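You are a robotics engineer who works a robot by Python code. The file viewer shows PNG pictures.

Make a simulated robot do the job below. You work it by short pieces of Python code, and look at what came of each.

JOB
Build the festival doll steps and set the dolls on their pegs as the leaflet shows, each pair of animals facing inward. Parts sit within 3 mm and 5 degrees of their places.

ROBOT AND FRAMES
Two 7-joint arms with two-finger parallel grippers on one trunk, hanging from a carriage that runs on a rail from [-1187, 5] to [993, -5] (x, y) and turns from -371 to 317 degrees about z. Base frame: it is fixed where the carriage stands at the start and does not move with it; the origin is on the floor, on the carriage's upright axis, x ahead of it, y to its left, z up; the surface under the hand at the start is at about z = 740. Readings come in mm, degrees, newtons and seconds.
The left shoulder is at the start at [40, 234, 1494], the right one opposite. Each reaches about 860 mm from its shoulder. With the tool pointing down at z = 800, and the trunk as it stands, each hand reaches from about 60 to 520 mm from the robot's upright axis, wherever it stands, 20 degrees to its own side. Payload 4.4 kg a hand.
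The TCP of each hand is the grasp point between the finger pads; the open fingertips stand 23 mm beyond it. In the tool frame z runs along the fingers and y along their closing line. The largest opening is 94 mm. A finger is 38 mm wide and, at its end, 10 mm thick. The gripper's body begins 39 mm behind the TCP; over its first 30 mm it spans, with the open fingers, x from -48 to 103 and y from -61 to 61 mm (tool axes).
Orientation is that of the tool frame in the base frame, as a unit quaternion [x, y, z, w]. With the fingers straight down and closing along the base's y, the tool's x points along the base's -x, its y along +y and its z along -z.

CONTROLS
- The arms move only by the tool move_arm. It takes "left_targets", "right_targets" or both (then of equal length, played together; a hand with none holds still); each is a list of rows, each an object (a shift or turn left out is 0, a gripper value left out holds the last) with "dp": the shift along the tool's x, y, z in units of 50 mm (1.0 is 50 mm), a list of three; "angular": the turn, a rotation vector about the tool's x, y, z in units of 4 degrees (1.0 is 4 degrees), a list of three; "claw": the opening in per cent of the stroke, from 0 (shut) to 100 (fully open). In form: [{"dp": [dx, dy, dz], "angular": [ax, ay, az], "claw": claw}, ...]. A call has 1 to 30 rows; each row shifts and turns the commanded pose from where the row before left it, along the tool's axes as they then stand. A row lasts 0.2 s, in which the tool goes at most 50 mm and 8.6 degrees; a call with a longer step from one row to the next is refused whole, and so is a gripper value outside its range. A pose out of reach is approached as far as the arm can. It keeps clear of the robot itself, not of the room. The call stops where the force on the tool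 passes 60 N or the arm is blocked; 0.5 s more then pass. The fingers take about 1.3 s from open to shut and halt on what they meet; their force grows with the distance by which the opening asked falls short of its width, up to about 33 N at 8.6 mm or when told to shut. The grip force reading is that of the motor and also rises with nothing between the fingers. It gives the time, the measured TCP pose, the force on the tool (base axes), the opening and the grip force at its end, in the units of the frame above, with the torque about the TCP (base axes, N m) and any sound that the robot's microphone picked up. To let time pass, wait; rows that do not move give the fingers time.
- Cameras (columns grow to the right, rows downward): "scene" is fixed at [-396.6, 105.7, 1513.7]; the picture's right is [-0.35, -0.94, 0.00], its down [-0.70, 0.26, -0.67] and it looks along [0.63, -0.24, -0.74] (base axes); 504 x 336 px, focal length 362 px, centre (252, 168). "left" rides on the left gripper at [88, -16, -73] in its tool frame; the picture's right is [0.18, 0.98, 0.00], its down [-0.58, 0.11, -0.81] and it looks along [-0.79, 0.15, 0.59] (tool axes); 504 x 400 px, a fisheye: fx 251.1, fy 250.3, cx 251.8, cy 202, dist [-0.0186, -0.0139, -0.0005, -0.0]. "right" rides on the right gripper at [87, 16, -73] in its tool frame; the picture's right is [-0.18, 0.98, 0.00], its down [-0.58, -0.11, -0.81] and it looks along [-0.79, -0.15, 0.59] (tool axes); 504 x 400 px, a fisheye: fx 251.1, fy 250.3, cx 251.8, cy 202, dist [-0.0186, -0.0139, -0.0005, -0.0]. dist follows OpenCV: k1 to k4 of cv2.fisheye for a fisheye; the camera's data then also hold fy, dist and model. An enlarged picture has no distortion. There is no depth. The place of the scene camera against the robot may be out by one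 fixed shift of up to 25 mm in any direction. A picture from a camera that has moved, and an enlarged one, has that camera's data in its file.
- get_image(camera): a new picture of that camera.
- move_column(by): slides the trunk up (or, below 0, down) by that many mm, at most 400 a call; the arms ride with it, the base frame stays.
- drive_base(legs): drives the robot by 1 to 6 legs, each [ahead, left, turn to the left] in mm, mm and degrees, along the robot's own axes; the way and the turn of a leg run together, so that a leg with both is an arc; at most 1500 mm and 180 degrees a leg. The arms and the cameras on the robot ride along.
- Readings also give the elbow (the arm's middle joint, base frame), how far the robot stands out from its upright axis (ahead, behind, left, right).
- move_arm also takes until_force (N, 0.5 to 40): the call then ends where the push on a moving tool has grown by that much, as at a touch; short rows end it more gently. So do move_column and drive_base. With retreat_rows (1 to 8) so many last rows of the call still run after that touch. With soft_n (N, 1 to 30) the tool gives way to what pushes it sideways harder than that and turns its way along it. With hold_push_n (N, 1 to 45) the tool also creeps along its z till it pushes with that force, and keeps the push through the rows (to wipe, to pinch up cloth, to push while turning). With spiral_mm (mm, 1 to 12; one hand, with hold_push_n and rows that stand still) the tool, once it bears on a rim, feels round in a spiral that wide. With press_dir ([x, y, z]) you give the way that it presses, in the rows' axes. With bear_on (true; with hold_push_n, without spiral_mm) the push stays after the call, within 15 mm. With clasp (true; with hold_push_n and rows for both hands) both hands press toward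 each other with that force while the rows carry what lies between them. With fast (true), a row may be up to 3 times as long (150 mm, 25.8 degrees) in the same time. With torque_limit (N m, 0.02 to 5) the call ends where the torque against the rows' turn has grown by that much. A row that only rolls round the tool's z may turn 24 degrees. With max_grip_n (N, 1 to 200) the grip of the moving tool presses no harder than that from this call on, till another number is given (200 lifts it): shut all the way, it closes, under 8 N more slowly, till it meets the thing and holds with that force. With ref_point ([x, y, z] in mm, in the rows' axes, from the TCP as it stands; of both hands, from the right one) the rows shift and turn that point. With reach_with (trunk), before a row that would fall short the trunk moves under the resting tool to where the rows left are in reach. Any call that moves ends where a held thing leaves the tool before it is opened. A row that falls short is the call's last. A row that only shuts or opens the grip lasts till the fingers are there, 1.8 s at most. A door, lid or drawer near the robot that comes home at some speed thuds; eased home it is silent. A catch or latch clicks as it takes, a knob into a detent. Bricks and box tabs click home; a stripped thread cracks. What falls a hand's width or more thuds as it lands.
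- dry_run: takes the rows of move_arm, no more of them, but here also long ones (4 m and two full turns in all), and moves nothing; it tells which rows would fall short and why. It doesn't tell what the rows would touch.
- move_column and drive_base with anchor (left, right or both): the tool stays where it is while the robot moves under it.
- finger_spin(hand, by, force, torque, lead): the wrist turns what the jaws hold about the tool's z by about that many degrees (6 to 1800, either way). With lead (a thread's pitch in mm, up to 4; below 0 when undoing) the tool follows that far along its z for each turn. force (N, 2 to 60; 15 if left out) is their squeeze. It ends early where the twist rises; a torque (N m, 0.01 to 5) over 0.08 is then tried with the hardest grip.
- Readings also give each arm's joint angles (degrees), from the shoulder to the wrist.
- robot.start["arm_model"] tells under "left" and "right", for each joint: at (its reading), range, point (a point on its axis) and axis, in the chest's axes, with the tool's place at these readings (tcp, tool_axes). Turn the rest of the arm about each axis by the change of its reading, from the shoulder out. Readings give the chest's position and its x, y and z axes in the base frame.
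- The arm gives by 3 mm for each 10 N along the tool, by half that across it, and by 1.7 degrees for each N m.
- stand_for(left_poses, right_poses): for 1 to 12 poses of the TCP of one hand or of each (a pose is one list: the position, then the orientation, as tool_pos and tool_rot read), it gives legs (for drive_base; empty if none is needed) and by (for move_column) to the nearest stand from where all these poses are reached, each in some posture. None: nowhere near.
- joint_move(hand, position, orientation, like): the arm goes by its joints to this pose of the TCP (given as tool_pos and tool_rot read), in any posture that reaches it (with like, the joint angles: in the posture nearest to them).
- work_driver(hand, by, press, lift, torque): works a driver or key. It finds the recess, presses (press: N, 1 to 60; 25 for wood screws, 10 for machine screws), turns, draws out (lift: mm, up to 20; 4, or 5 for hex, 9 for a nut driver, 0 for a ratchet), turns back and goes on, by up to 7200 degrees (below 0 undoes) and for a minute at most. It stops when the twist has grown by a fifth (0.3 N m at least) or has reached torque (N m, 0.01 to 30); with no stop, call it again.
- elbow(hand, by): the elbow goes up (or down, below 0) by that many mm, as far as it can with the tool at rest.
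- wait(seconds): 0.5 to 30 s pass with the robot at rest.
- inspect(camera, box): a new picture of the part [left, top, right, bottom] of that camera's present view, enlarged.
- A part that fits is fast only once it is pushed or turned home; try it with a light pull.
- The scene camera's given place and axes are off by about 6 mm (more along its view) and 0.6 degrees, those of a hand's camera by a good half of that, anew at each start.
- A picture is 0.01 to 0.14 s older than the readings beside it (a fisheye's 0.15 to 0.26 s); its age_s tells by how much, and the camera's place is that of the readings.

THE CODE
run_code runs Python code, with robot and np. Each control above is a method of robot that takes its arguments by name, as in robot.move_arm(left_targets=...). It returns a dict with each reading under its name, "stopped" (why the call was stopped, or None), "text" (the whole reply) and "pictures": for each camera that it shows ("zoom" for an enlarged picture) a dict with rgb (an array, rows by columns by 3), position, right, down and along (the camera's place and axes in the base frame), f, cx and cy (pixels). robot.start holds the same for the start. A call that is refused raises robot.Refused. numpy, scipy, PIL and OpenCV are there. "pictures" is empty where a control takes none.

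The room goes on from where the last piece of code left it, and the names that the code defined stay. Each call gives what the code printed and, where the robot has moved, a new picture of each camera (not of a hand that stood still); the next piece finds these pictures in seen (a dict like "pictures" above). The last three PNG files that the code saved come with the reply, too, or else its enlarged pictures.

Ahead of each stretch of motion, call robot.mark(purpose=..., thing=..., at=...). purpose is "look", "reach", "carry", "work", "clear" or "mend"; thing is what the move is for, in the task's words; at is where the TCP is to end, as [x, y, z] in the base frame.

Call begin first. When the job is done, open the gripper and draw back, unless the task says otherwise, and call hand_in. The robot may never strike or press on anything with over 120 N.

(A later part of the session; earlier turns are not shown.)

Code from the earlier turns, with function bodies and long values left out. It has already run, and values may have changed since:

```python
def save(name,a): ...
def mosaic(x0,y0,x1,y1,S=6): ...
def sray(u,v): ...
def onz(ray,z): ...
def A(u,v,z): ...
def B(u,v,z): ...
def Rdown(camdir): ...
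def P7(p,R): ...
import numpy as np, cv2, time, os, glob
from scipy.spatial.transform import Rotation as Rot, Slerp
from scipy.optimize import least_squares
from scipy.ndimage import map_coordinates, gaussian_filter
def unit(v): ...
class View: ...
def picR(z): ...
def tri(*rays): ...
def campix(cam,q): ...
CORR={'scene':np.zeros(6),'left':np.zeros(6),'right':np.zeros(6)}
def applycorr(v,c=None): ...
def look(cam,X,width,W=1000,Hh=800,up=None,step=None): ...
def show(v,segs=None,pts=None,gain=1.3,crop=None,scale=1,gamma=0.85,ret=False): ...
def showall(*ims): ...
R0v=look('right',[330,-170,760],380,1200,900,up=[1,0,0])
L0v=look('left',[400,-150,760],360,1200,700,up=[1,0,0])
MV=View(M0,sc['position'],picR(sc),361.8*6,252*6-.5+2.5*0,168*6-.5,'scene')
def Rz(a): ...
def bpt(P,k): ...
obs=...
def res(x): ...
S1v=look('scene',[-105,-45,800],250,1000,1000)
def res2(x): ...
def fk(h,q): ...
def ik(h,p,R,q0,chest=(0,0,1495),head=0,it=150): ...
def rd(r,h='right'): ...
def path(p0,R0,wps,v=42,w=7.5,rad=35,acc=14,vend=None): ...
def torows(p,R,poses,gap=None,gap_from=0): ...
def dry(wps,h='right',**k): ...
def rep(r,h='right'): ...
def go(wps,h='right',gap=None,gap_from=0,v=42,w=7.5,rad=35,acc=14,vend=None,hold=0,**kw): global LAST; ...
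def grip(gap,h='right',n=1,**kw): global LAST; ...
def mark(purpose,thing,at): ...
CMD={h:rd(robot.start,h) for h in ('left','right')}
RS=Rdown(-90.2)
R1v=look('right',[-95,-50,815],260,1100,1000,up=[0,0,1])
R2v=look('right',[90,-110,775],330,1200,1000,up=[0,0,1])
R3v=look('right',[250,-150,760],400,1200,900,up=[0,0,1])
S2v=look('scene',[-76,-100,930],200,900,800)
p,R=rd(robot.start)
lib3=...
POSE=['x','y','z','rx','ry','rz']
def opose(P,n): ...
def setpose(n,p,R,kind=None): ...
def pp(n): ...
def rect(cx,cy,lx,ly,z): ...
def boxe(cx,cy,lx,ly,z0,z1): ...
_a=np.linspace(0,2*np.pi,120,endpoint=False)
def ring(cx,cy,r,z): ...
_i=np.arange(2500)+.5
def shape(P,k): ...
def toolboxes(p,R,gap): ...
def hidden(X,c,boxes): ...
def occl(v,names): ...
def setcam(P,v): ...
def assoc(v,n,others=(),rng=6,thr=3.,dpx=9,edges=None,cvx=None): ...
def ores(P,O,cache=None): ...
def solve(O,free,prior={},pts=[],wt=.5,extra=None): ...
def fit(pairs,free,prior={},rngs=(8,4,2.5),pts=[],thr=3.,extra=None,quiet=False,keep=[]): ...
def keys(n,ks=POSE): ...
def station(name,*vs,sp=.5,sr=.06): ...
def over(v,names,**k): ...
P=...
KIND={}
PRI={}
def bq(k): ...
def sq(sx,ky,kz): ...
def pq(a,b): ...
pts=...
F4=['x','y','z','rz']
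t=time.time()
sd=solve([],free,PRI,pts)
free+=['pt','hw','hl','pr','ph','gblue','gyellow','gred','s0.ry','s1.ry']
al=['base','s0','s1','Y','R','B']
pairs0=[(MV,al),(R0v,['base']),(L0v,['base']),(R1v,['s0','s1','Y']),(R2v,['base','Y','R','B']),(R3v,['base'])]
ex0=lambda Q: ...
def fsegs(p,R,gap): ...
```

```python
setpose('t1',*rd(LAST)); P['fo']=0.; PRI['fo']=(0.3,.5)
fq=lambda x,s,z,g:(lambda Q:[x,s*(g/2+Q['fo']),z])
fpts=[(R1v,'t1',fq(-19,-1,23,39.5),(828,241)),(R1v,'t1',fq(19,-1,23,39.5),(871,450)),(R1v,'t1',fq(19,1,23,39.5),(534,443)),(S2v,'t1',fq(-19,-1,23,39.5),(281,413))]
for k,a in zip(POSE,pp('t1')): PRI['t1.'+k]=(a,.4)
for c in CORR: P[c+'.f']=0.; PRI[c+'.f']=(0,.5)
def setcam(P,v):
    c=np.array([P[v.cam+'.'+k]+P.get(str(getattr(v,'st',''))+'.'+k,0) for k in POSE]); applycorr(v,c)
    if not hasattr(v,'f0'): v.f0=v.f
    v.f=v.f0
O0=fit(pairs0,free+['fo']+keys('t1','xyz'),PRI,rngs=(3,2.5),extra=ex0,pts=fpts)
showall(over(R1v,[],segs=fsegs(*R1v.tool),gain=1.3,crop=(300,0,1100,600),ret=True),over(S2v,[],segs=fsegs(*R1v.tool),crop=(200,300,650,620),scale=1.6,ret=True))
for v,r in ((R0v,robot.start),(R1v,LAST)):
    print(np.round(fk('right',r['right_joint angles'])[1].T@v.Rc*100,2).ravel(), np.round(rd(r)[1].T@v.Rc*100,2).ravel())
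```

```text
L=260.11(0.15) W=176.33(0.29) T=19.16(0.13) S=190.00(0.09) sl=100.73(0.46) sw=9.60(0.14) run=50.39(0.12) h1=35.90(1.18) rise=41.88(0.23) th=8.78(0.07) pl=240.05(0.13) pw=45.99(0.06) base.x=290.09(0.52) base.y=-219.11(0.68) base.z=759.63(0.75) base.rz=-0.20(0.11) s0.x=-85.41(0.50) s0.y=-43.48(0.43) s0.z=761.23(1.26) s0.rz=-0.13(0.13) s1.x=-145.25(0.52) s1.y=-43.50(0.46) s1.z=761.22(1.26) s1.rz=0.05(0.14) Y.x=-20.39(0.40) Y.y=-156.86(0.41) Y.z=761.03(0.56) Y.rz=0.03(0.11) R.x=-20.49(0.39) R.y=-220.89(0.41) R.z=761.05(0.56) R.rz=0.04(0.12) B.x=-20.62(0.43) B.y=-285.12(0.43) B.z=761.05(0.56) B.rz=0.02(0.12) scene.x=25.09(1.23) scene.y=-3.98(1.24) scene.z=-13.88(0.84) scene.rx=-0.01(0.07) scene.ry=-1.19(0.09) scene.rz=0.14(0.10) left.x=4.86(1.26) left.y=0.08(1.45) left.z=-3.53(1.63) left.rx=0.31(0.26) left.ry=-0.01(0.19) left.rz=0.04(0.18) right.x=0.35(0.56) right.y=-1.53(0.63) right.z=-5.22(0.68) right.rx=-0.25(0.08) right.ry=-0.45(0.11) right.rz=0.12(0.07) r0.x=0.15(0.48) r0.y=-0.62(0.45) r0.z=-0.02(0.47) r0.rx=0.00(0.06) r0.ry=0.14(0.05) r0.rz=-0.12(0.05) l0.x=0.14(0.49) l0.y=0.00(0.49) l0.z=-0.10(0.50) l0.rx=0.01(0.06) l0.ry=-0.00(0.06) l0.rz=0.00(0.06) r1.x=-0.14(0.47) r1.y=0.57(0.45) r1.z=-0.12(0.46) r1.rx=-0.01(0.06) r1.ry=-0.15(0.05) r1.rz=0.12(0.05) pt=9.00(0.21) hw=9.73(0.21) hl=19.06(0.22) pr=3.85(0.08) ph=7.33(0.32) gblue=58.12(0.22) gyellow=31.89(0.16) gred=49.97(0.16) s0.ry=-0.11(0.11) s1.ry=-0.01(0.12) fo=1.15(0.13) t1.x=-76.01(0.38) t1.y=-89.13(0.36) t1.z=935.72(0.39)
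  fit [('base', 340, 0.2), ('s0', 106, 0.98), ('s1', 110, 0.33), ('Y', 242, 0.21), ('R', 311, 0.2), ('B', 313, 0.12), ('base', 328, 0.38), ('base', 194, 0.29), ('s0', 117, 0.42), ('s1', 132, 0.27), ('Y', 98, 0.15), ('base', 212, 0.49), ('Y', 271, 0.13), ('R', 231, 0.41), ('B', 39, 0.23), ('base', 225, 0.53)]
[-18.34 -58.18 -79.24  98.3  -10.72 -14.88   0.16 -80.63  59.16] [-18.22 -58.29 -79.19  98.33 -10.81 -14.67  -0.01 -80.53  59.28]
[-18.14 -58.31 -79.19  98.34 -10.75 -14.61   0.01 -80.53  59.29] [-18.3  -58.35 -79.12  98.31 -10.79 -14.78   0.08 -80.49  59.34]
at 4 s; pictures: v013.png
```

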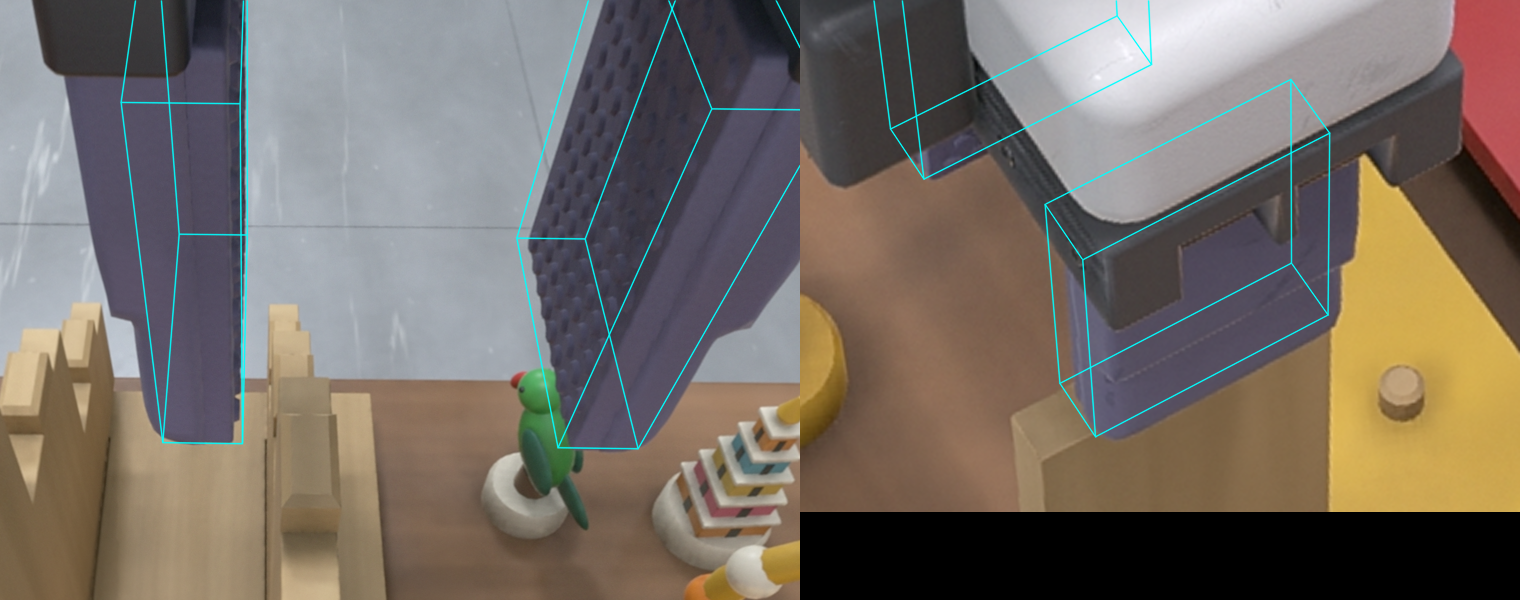

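```python
def orth(M):
    U,_,Vt=np.linalg.svd(M); return U@Vt
p,R=rd(LAST); p0_,R0_=rd(robot.start); pl_,Rl_=rd(robot.start,'left')
MOUNT={'right':((R.T@(R1v.p0-p)+R0_.T@(R0v.p0-p0_))/2,orth(R.T@R1v.Rc+R0_.T@R0v.Rc)),'left':(Rl_.T@(L0v.p0-pl_),Rl_.T@L0v.Rc)}
ST={}
def tpose(P,st):
    p,R=ST[st]; c=np.array([P[st+'.'+k] for k in POSE]); return p+c[:3],Rot.from_rotvec(np.radians(c[3:])).as_matrix()@R
_opose=opose
def opose(P,n): return tpose(P,n) if n in ST else _opose(P,n)
def station(name,pose,*vs,sp=1.2,sr=.25,like=None):
    ST[name]=pose
    for k in POSE: P[name+'.'+k]=P[like+'.'+k] if like else 0.; PRI[name+'.'+k]=(0,sp if len(k)==1 else sr)
    for v in vs: v.st=name
def setcam(P,v):
    c=np.array([P[v.cam+'.'+k] for k in POSE])
    if not hasattr(v,'f0'): v.f0=v.f
    if v.cam=='scene': applycorr(v,c); v.Rw=v.R@v.R0.T@v.Rc
    else:
        p,R=tpose(P,v.st); m,Mr=MOUNT[v.cam]
        v.p=p+R@(m+Mr@c[:3]); v.Rw=R@Mr@Rot.from_rotvec(np.radians(c[3:])).as_matrix(); v.R=v.Rw@v.Rc.T@v.R0
    k=1+P[v.cam+'.f']/100
    v.R=v.Rw@np.diag([k,k,1])@v.Rc.T@v.R0
def _ray(s,u,v): return s.p,unit(np.linalg.solve(s.R.T,np.array([(u-s.cx)/s.f,(v-s.cy)/s.f,1])))
View.ray=_ray
station('r0',rd(robot.start),R0v); station('l0',rd(robot.start,'left'),L0v); station('r1',rd(LAST),R1v,R2v,R3v)
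fpts=[(v,'r1',q,uv) for v,_,q,uv in fpts]
O0=fit(pairs0,free+['fo'],PRI,rngs=(4,3,2.5),extra=ex0,pts=fpts)
Pk=dict(P)
O0=fit(pairs0,free+['fo','scene.f','right.f'],PRI,rngs=(3,2.5),extra=ex0,pts=fpts)
```

```text
L=260.02(0.15) W=176.14(0.29) T=19.13(0.13) S=189.99(0.09) sl=101.03(0.41) sw=9.66(0.14) run=50.26(0.11) h1=36.92(1.31) rise=42.12(0.23) th=8.77(0.07) pl=240.04(0.13) pw=46.01(0.06) base.x=290.21(0.99) base.y=-220.39(0.97) base.z=759.96(1.09) base.rz=-0.24(0.15) s0.x=-84.52(1.07) s0.y=-43.22(1.07) s0.z=760.34(1.63) s0.rz=-0.35(0.17) s1.x=-144.65(1.09) s1.y=-43.16(1.15) s1.z=760.34(1.63) s1.rz=-0.25(0.18) Y.x=-20.07(0.99) Y.y=-157.09(0.98) Y.z=761.46(0.99) Y.rz=-0.19(0.15) R.x=-20.32(0.99) R.y=-221.19(0.98) R.z=761.48(0.99) R.rz=-0.15(0.16) B.x=-20.64(1.02) B.y=-285.49(0.99) B.z=761.48(0.99) B.rz=-0.16(0.16) scene.x=22.33(2.03) scene.y=-5.17(1.57) scene.z=-13.73(1.30) scene.rx=-0.04(0.08) scene.ry=-0.98(0.11) scene.rz=0.23(0.13) left.x=2.90(1.66) left.y=0.03(1.77) left.z=-3.08(1.94) left.rx=0.24(0.28) left.ry=-0.00(0.25) left.rz=0.05(0.24) right.x=-0.09(0.41) right.y=-1.18(0.41) right.z=-4.56(0.49) right.rx=-0.30(0.16) right.ry=-0.43(0.17) right.rz=0.14(0.15) r0.x=-0.34(1.02) r0.y=-0.10(1.02) r0.z=-0.94(0.95) r0.rx=0.08(0.17) r0.ry=0.02(0.18) r0.rz=0.29(0.15) l0.x=-0.47(1.14) l0.y=0.38(1.13) l0.z=0.30(1.14) l0.rx=-0.03(0.22) l0.ry=0.12(0.23) l0.rz=-0.05(0.21) r1.x=0.90(0.99) r1.y=-0.16(1.03) r1.z=0.55(0.93) r1.rx=-0.18(0.17) r1.ry=0.02(0.16) r1.rz=-0.44(0.15) pt=8.99(0.21) hw=9.75(0.21) hl=19.08(0.22) pr=3.84(0.08) ph=7.37(0.33) gblue=58.12(0.22) gyellow=31.88(0.16) gred=49.95(0.16) s0.ry=-0.12(0.11) s1.ry=0.16(0.13) fo=1.06(0.14)
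  fit [('base', 339, 0.21), ('s0', 104, 0.66), ('s1', 109, 0.25), ('Y', 243, 0.2), ('R', 311, 0.19), ('B', 313, 0.15), ('base', 331, 0.3), ('base', 197, 0.29), ('s0', 108, 0.41), ('s1', 121, 0.22), ('Y', 98, 0.11), ('base', 211, 0.4), ('Y', 271, 0.13), ('R', 227, 0.38), ('B', 39, 0.25), ('base', 227, 0.38)]
L=260.07(0.16) W=176.37(0.31) T=19.13(0.13) S=189.99(0.09) sl=101.18(0.42) sw=9.62(0.15) run=50.27(0.11) h1=36.72(1.39) rise=42.25(0.25) th=8.77(0.07) pl=239.99(0.13) pw=46.06(0.07) base.x=290.35(1.00) base.y=-220.09(0.98) base.z=759.92(1.10) base.rz=-0.19(0.15) s0.x=-84.39(1.08) s0.y=-43.12(1.07) s0.z=760.64(1.66) s0.rz=-0.31(0.17) s1.x=-144.52(1.10) s1.y=-43.11(1.15) s1.z=760.64(1.66) s1.rz=-0.27(0.18) Y.x=-19.93(1.00) Y.y=-156.94(0.98) Y.z=761.48(1.00) Y.rz=-0.15(0.15) R.x=-20.20(0.99) R.y=-221.13(0.98) R.z=761.50(1.00) R.rz=-0.11(0.16) B.x=-20.50(1.02) B.y=-285.47(0.99) B.z=761.50(1.00) B.rz=-0.13(0.16) scene.x=22.20(2.04) scene.y=-6.03(1.58) scene.z=-9.50(2.47) scene.rx=-0.09(0.08) scene.ry=-1.00(0.12) scene.rz=0.19(0.13) left.x=3.50(1.68) left.y=0.19(1.78) left.z=-3.04(1.94) left.rx=0.24(0.28) left.ry=0.01(0.25) left.rz=0.02(0.24) right.x=-0.21(0.41) right.y=-1.16(0.41) right.z=-5.08(0.60) right.rx=-0.30(0.16) right.ry=-0.38(0.18) right.rz=0.16(0.15) r0.x=-0.54(1.02) r0.y=-0.22(1.02) r0.z=-0.88(0.95) r0.rx=0.11(0.18) r0.ry=-0.00(0.18) r0.rz=0.34(0.15) l0.x=-0.47(1.14) l0.y=0.48(1.13) l0.z=0.31(1.14) l0.rx=-0.04(0.22) l0.ry=0.12(0.23) l0.rz=-0.04(0.21) r1.x=1.07(0.99) r1.y=-0.13(1.03) r1.z=0.50(0.93) r1.rx=-0.16(0.17) r1.ry=-0.02(0.17) r1.rz=-0.45(0.15) pt=8.98(0.21) hw=9.80(0.21) hl=19.10(0.22) pr=3.86(0.08) ph=7.32(0.32) gblue=58.09(0.22) gyellow=31.92(0.16) gred=49.97(0.15) s0.ry=-0.13(0.11) s1.ry=0.24(0.14) fo=1.09(0.14) scene.f=-0.54(0.26) right.f=0.29(0.18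)
  fit [('base', 339, 0.19), ('s0', 106, 0.68), ('s1', 110, 0.27), ('Y', 242, 0.14), ('R', 311, 0.16), ('B', 313, 0.14), ('base', 331, 0.29), ('base', 194, 0.29), ('s0', 114, 0.55), ('s1', 126, 0.35), ('Y', 98, 0.08), ('base', 211, 0.4), ('Y', 271, 0.11), ('R', 227, 0.4), ('B', 39, 0.21), ('base', 228, 0.38)]
at 4 s; pictures: none, as the robot has not moved
```

```python
P.update(Pk)
RS=Rdown(-90.0)
mark('reach','first stepped side',[-85,-90,862])
r=go([([-84.5,-90,895],RS),([-85,-90,862],RS)],gap=26,v=30)
r=grip(0)
def snap(name,X,width,W=1000,Hh=900,h='right',up=None,**k):
    v=look(h,X,width,W,Hh,up=up)
    if name not in ST: station(name,rd(LAST,h),**k)
    v.st=name; v.tool=(*rd(LAST,h),LAST[h+'_finger_gap']); v.cmd=CMD[h]; return v
def ssnap(X,width,W=900,Hh=800):
    v=look('scene',X,width,W,Hh); v.tool=(*rd(LAST),LAST['right_finger_gap']); return v
for c in CORR: CORR[c]=pp(c)
R4v=snap('r2',[-105,-75,820],200,1100,1100); over(R4v,['s0','s1'],gain=1.2)
```

```text
t 5.0 stop None | cmd [-85. -90. 862.] meas-cmd [-0.2  0.4  1.5] rot [0.   0.32 0.24] | F [0.0, 0.4, -0.4] T [0.01, -0.01, -0.01] gap 25.6 0.1 | q [-19.0, 28.3, -84.6, 98.6, -17.2, -69.7, 0.9] chest 1495.1
    {"right joints allow a turn about the tool's z of": [210.0, -220.0]}
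t 5.9 stop None | cmd [-85. -90. 862.] meas-cmd [-1.   0.   2.6] rot [-0.16  0.32  0.24] | F [0.1, -0.5, 0.2] T [0.04, -0.02, 0.0] gap 8.7 33.6 | q [-19.0, 28.3, -84.6, 98.6, -17.2, -69.7, 1.0] chest 1495.1
    {'left_mean force': [-0.01, -0.39, -0.03], 'right_mean force': [0.21, -0.06, 0.17], "right joints allow a turn about the tool's z of": [210.0, -220.0]}
at 6 s; pictures: scene, right, v014.png
```

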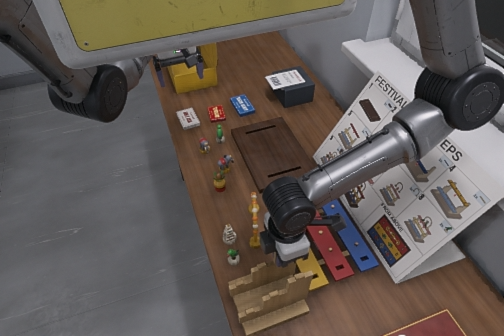

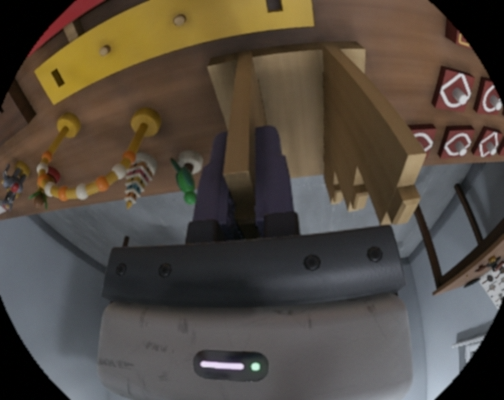

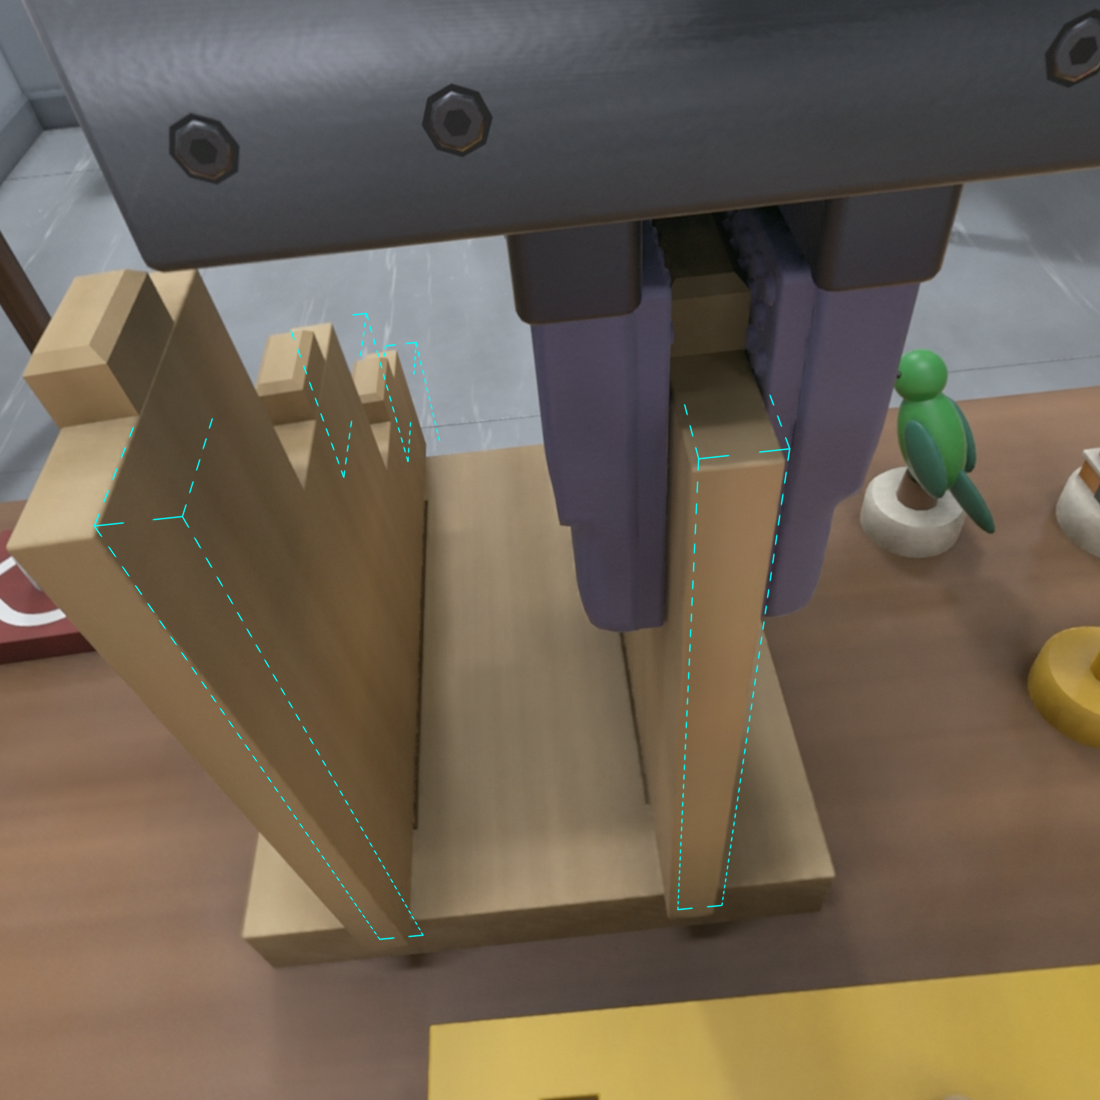

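```python
setcam(P,R4v)
for n in ('s0','s1'):
    p,R=opose(P,n)
    X=np.array([p+R@sq(a,-1.5,k)(P) for a in(-1,1) for k in(2,-1)])
    print(n,campix('right',(X-R4v.p)@R4v.Rw).ravel())
print({a:b for a,b in seen['right'].items() if a!='rgb'})
print(R4v.p,R4v.p0,R4v.f,R4v.R.T@R4v.R0,R4v.n)
save('raw.png',cv2.resize(seen['right']['rgb'][:240],None,fx=3,fy=3,interpolation=cv2.INTER_CUBIC)*1.4)
z=robot.inspect(camera='right',box=[300,40,430,170])['pictures']['zoom']; print({a:b for a,b in z.items() if a!='rgb'},z['rgb'].shape)
S3v=ssnap([-105,-45,800],250); over(S3v,['s0','s1'])
```

```text
s0 [246.88 174.94 248.76  54.04 222.28 178.18 236.86  56.11]
s1 [407.91 158.34 330.12  45.8  387.7  159.81 318.58  46.25]
{'position': array([-101.2, -177.9,  936.3]), 'right': array([-0.98,  0.18,  0.  ]), 'down': array([0.11, 0.58, 0.81]), 'along': array([ 0.14,  0.79, -0.59]), 'f': 251.1, 'cx': 251.8, 'cy': 202.0, 'fy': 250.3, 'dist': array([-0.02, -0.01, -0.  , -0.  ]), 'model': 'fisheye', 'age_s': 0.231}
[-102.98 -180.85  939.82] [-101.2 -177.9  936.3] 877.2771708367142 [[ 1.  0. -0.]
 [-0.  1.  0.]
 [ 0. -0.  1.]] 9
{'position': array([-101.2, -177.9,  936.3]), 'right': array([-0.98,  0.18,  0.  ]), 'down': array([0.11, 0.58, 0.81]), 'along': array([ 0.14,  0.79, -0.59]), 'f': 538.4, 'cx': -105.5, 'cy': 564.7, 'age_s': 0.231} (504, 504, 3)
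at 6 s; pictures: raw.png, v015.png
```

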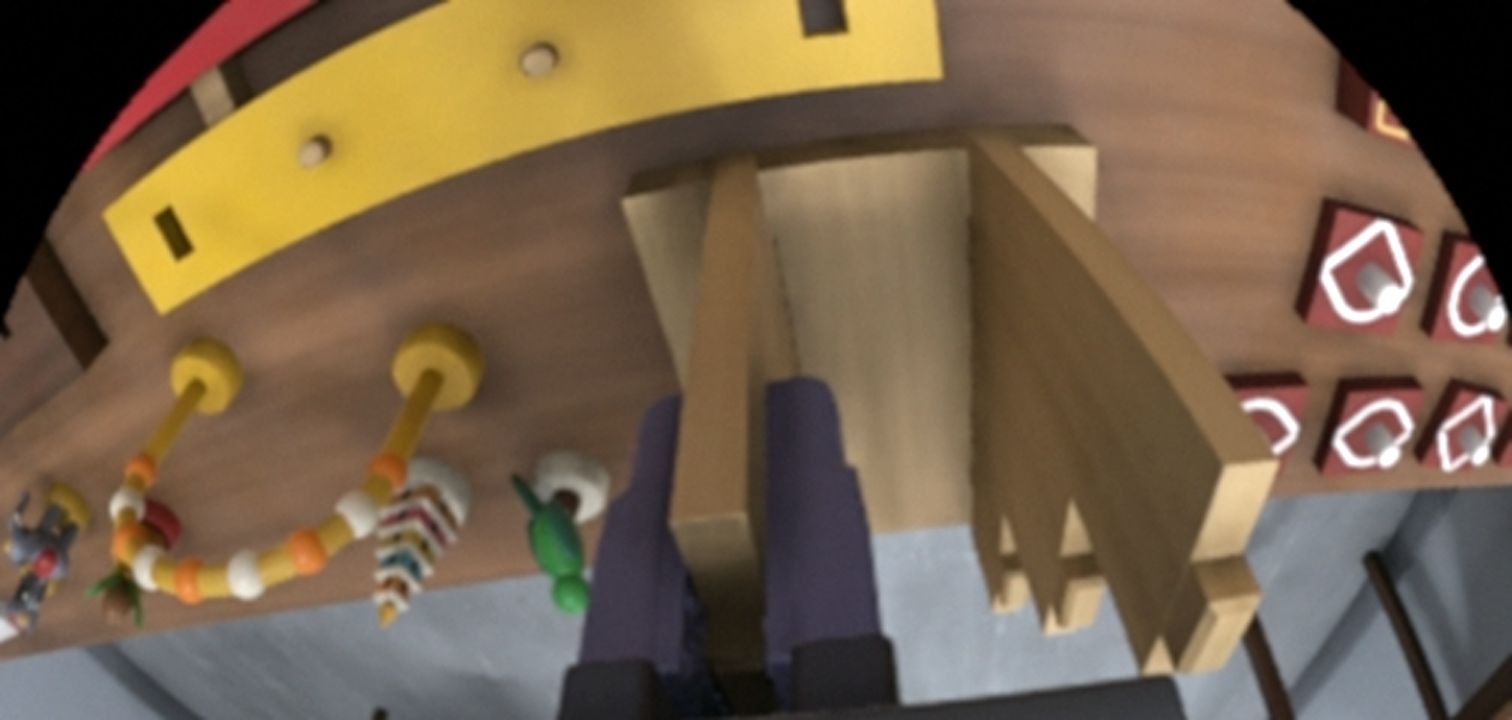

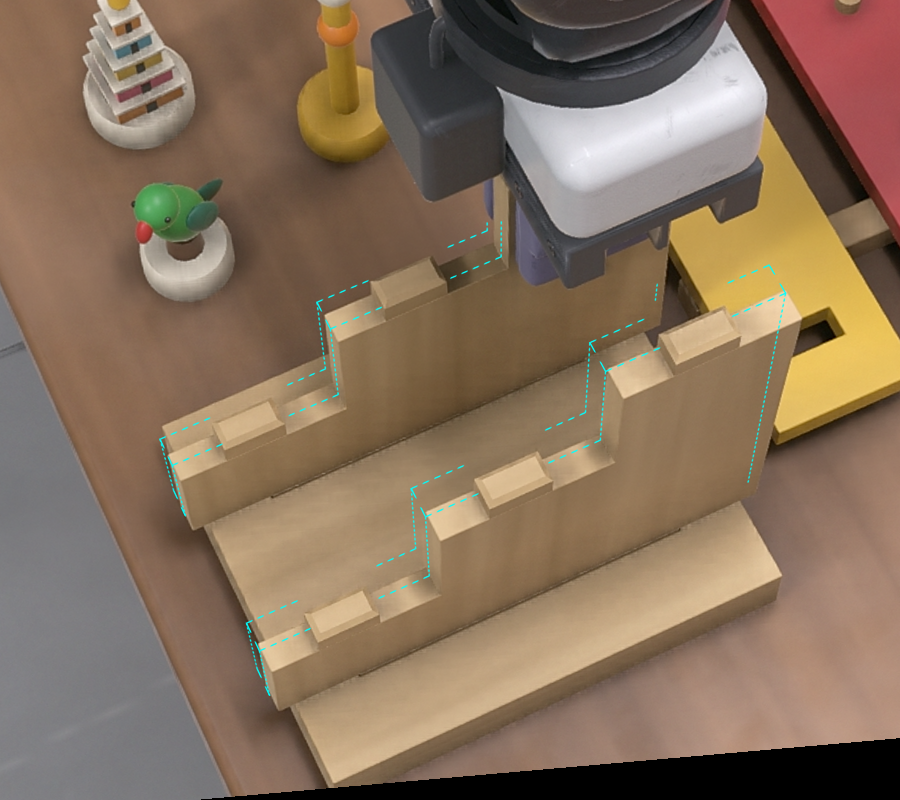

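```python
def rewarp(a,b):
    Ka=np.array([[a.f,0,a.cx],[0,a.f,a.cy],[0,0,1]]); Kb=np.array([[b.f,0,b.cx],[0,b.f,b.cy],[0,0,1]])
    return cv2.warpPerspective(a.img,Kb@b.R0.T@a.R0@np.linalg.inv(Ka),b.img.shape[1::-1],flags=cv2.INTER_CUBIC)
w=rewarp(S1v,S3v)
showall(np.clip(128+2*(S3v.img-w),0,255).astype(np.uint8),over(S1v,['s0','s1'],scale=.8,ret=True))
print(pp('s0'),pp('s1'),pp('scene'))
```

```text
[-84.52 -43.22 760.34  -0.    -0.12  -0.35] [-144.65  -43.16  760.34   -0.      0.16   -0.25] [ 22.33  -5.17 -13.73  -0.04  -0.98   0.23]
at 6 s; pictures: v016.png
```

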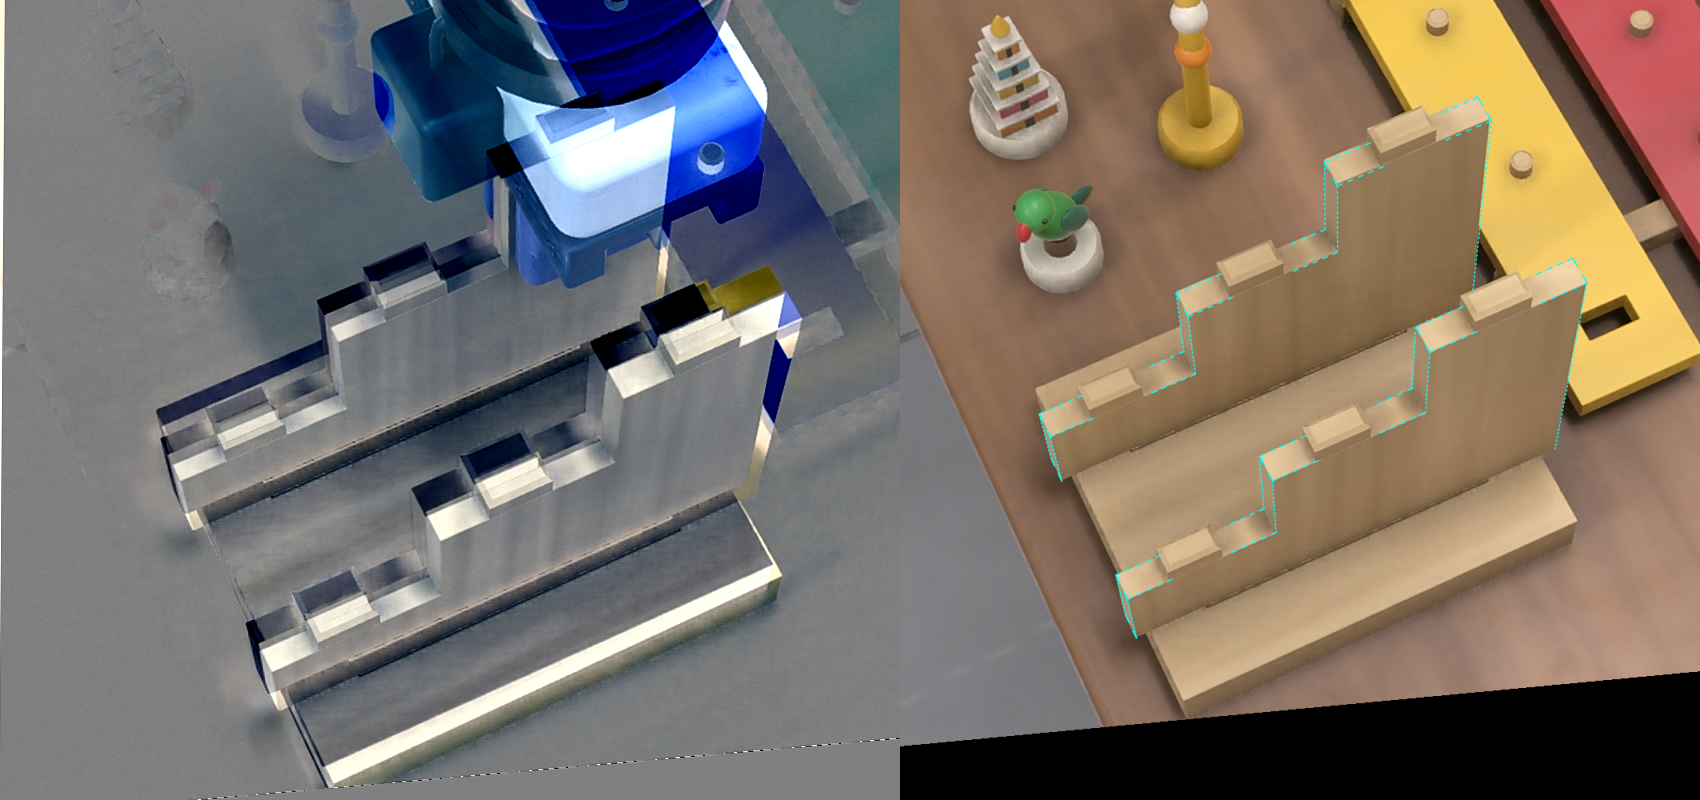

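```python
R5v=snap('r2',[-20,-140,765],330,1200,900,up=[0,1,0]); over(R5v,['Y','R'],gain=1.1)
print(robot.wait(seconds=0.5)['text'])
S4v=ssnap([-105,-45,800],250); over(S4v,['s0','s1'],segs=fsegs(*S4v.tool))
```

```text
clock: 6.4
left_tool_pos: [449.4, -14.2, 980.6]
left_tool_rot: [0.0, 1.0, 0.0, 0.0]
left_wrist_force: [-0.3, 0.1, 0.6]
left_mean force: [0.06, 0.14, 0.47]
left_ft_torque: [-0.01, -0.01, 0.0]
left_finger_gap: 93.8
left_finger_force: 0.1
left_joint angles: [18.6, -6.2, -35.6, 75.2, 5.9, -93.9, 36.0]
left_elbow: [181.0, 174.4, 1152.2]
right_tool_pos: [-86.1, -90.0, 864.6]
right_tool_rot: [0.709, -0.706, -0.001, 0.003]
right_wrist_force: [0.4, 0.5, 0.7]
right_mean force: [0.52, 0.07, -0.02]
right_ft_torque: [0.01, -0.01, 0.02]
right_finger_gap: 8.7
right_finger_force: 33.4
right_joint angles: [-19.0, 28.3, -84.5, 98.6, -17.2, -69.7, 1.0]
right_elbow: [-69.7, -385.2, 1167.1]
trunk travel left (down, up): [-631.0, 139.0]
robot x, y, heading: [-0.4, 1.3, -0.0]
stands out: [502.0, 136.0, 297.0, 453.0]
chest position: [0.8, 0.4, 1495.1]
chest axes: [[1.0, 0.0, 0.0], [0.0, 1.0, 0.0], [0.0, 0.0, 1.0]]
at 7 s; pictures: scene, v017.png, v018.png
```

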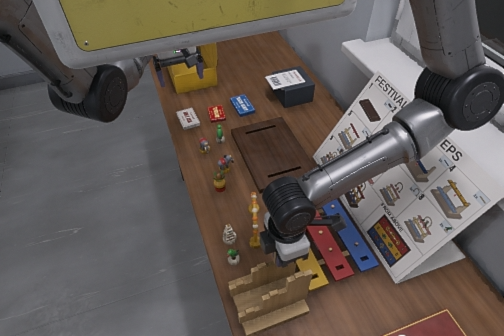

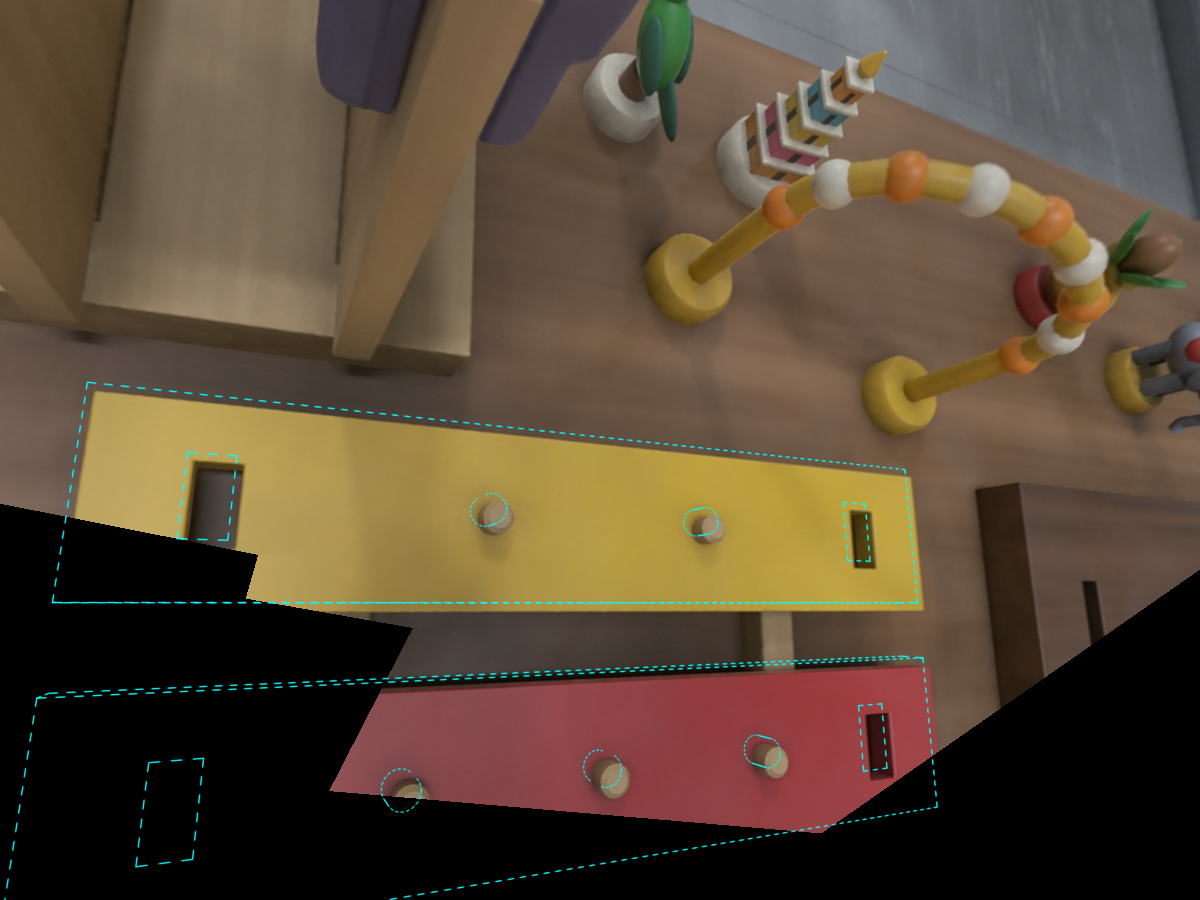

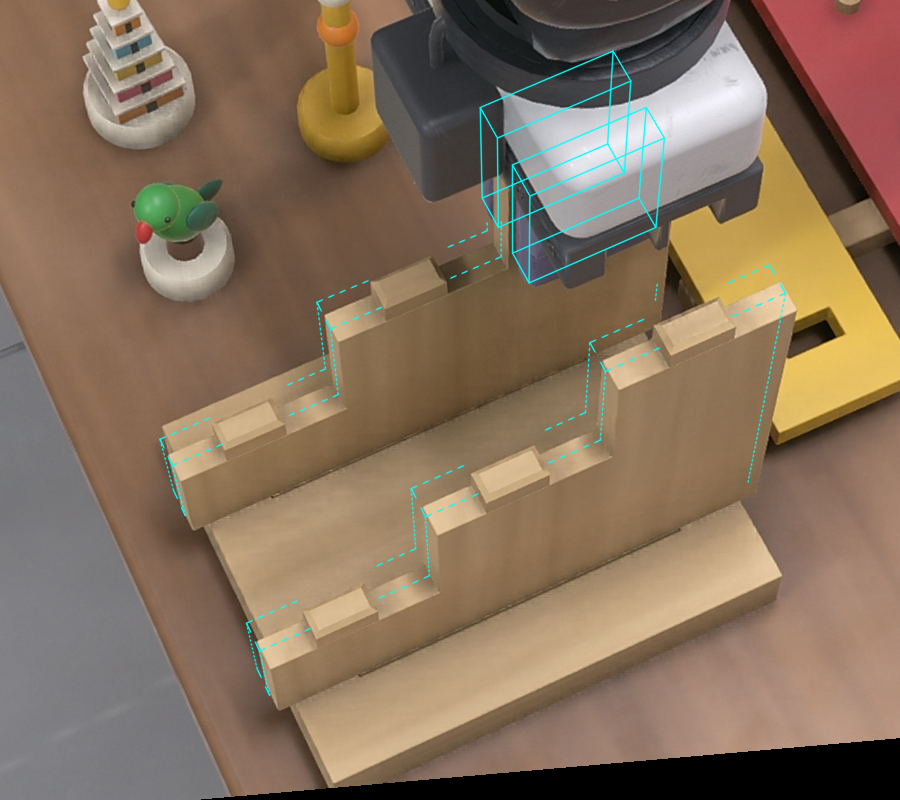

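```python
R4v=snap('r2',[-105,-75,820],200,1100,1100)
R5v.excl=[]
O=fit([(R5v,['Y','R','base'])],keys('r2'),PRI,rngs=(14,8,4,2.5))
P['s0.x']-=4; P['s1.x']-=4.5; P['s0.y']-=.5; P['s1.y']-=.5
O=fit([(R4v,['s0','s1']),(S4v,['s0','s1'])],keys('s0')+keys('s1'),{},rngs=(14,8,4,2.5))
print(tpose(P,'r2')[0], ST['r2'][0])
def rel(st,n):
    p,R=tpose(P,st); q,Q=opose(P,n); return R.T@(q-p),R.T@Q
def rv(R): return np.degrees(Rot.from_matrix(R).as_rotvec())
a,b=rel('r2','s0'); print(a,rv(RS@b))
over(R4v,['s0','s1','Y'],gain=1.2,scale=.8)
```

```text
r2.x=-2.10(0.13) r2.y=1.82(0.26) r2.z=-0.97(0.27) r2.rx=0.20(0.13) r2.ry=-0.14(0.05) r2.rz=0.16(0.03)
  fit [('Y', 335, 0.1), ('R', 200, 0.37), ('base', 78, 0.19)]
s0.x=-89.32(0.13) s0.y=-43.27(0.19) s0.z=760.40(0.34) s0.rx=0.15(0.15) s0.ry=0.23(0.06) s0.rz=0.39(0.12) s1.x=-149.31(0.13) s1.y=-43.36(0.16) s1.z=760.78(0.17) s1.rx=0.45(0.09) s1.ry=-0.78(0.08) s1.rz=0.60(0.06)
  fit [('s0', 105, 0.4), ('s1', 197, 0.27), ('s0', 87, 0.27), ('s1', 128, 0.7)]
[-88.1  -88.18 863.63] [-86.  -90.  864.6]
[-44.86   0.58 103.26] [ 0.12  0.04 -0.01]
at 7 s; pictures: v019.png
```

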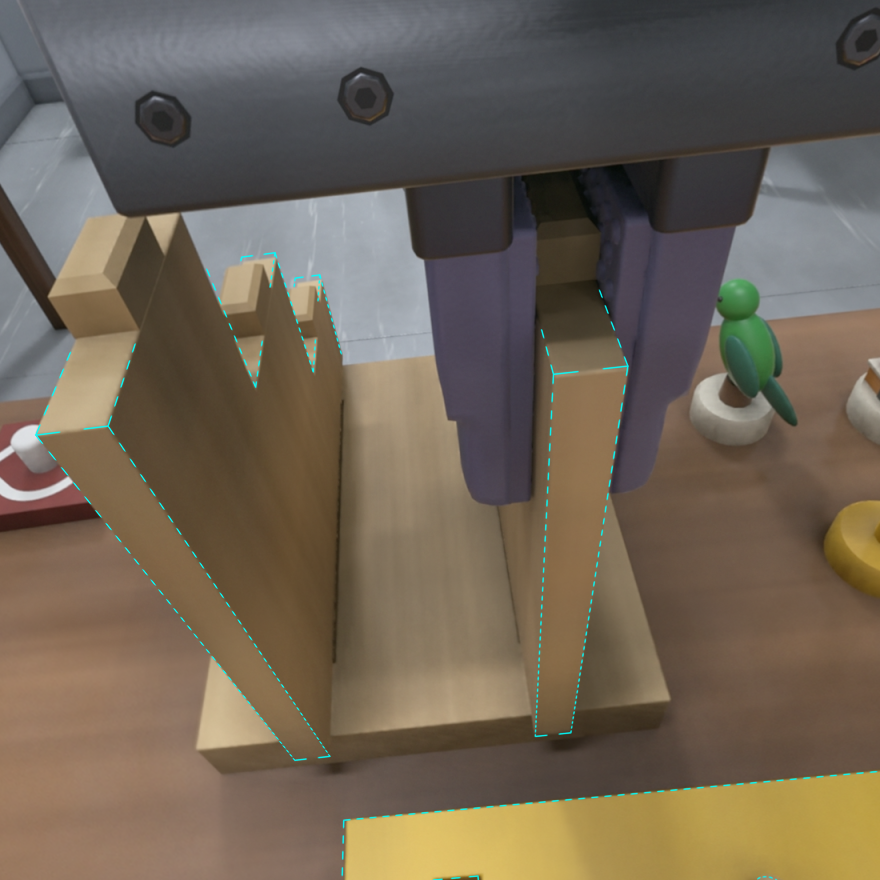

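```python
G0=rel('r2','s0')
mark('carry','first stepped side',[385,-266,864])
r=go([([-85,-90,905],RS)],v=25,acc=6,vend=14)
S5v=ssnap([-105,-45,820],250)
Pk=dict(P); P['s0.z']+=43; KIND['s0']='sidet'; over(S5v,['s0','s1'])
```

```text
t 8.4 stop None | cmd [-85. -90. 905.] meas-cmd [-2.7  0.5  2.2] rot [-0.16  0.32  0.24] | F [0.0, 0.4, -0.3] T [-0.02, -0.02, -0.01] gap 8.7 32.5 | q [-20.7, 30.7, -84.7, 107.6, -18.2, -76.1, -0.4] chest 1495.1
    {"right joints allow a turn about the tool's z of": [240.0, -220.0]}
at 8 s; pictures: scene, right, v020.png
```

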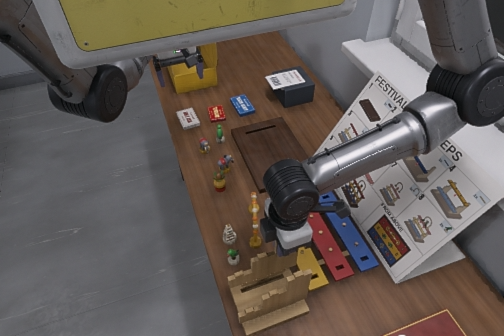

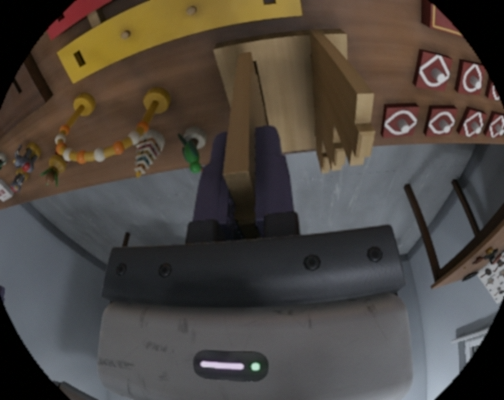

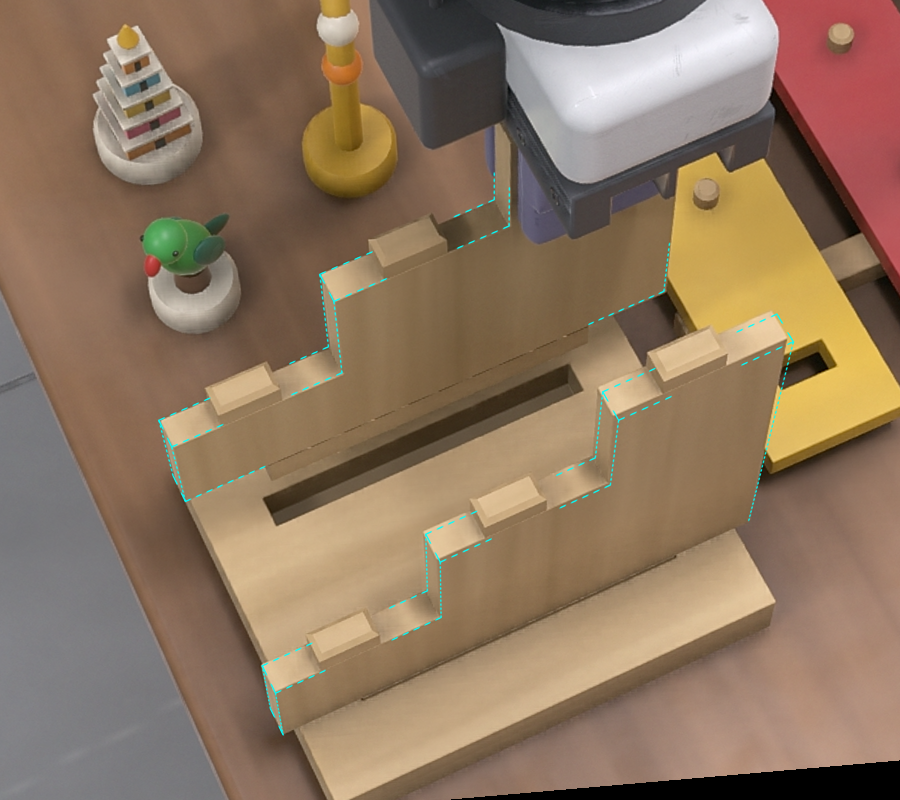

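```python
setcam(P,MV); setcam(P,R2v)
top=tri(R2v.ray(431,366),MV.ray(1526,1217)); print(top)
assert top[0][2]<850
r=go([([-70,-105,985],RS,70),([170,-200,985],RS,100),([385,-265.5,925],RS,40),([385,-265.5,890],RS)])
S6v=ssnap([385,-220,800],230,900,800); R6v=snap('r3',[385,-250,770],220,1100,1100); L1v=look('left',[385,-200,800],230,1000,900,up=[1,0,0]); L1v.st='l0'; L1v.tool=S6v.tool
def attach(n,st,G):
    p,R=tpose(P,st); setpose(n,p+R@G[0],R@G[1])
attach('s0','r3',G0)
over(S6v,['s0','base']); over(R6v,['s0','base']); over(L1v,['s0','base'])
```

```text
(array([ 69.39, -83.43, 837.84]), array([0.51, 0.51]))
t 12.1 stop None | cmd [ 385.  -265.5  890. ] meas-cmd [0.4 0.4 0.3] rot [-0.24  0.08  0.16] | F [-0.2, -0.8, -0.6] T [-0.02, -0.02, -0.02] gap 8.7 32.9 | q [20.8, 38.6, -61.9, 84.4, 40.2, -65.5, -46.7] chest 1495.6
    {"right joints allow a turn about the tool's z of": [280.0, -170.0]}
at 12 s; pictures: scene, right, v021.png, v022.png, v023.png
```

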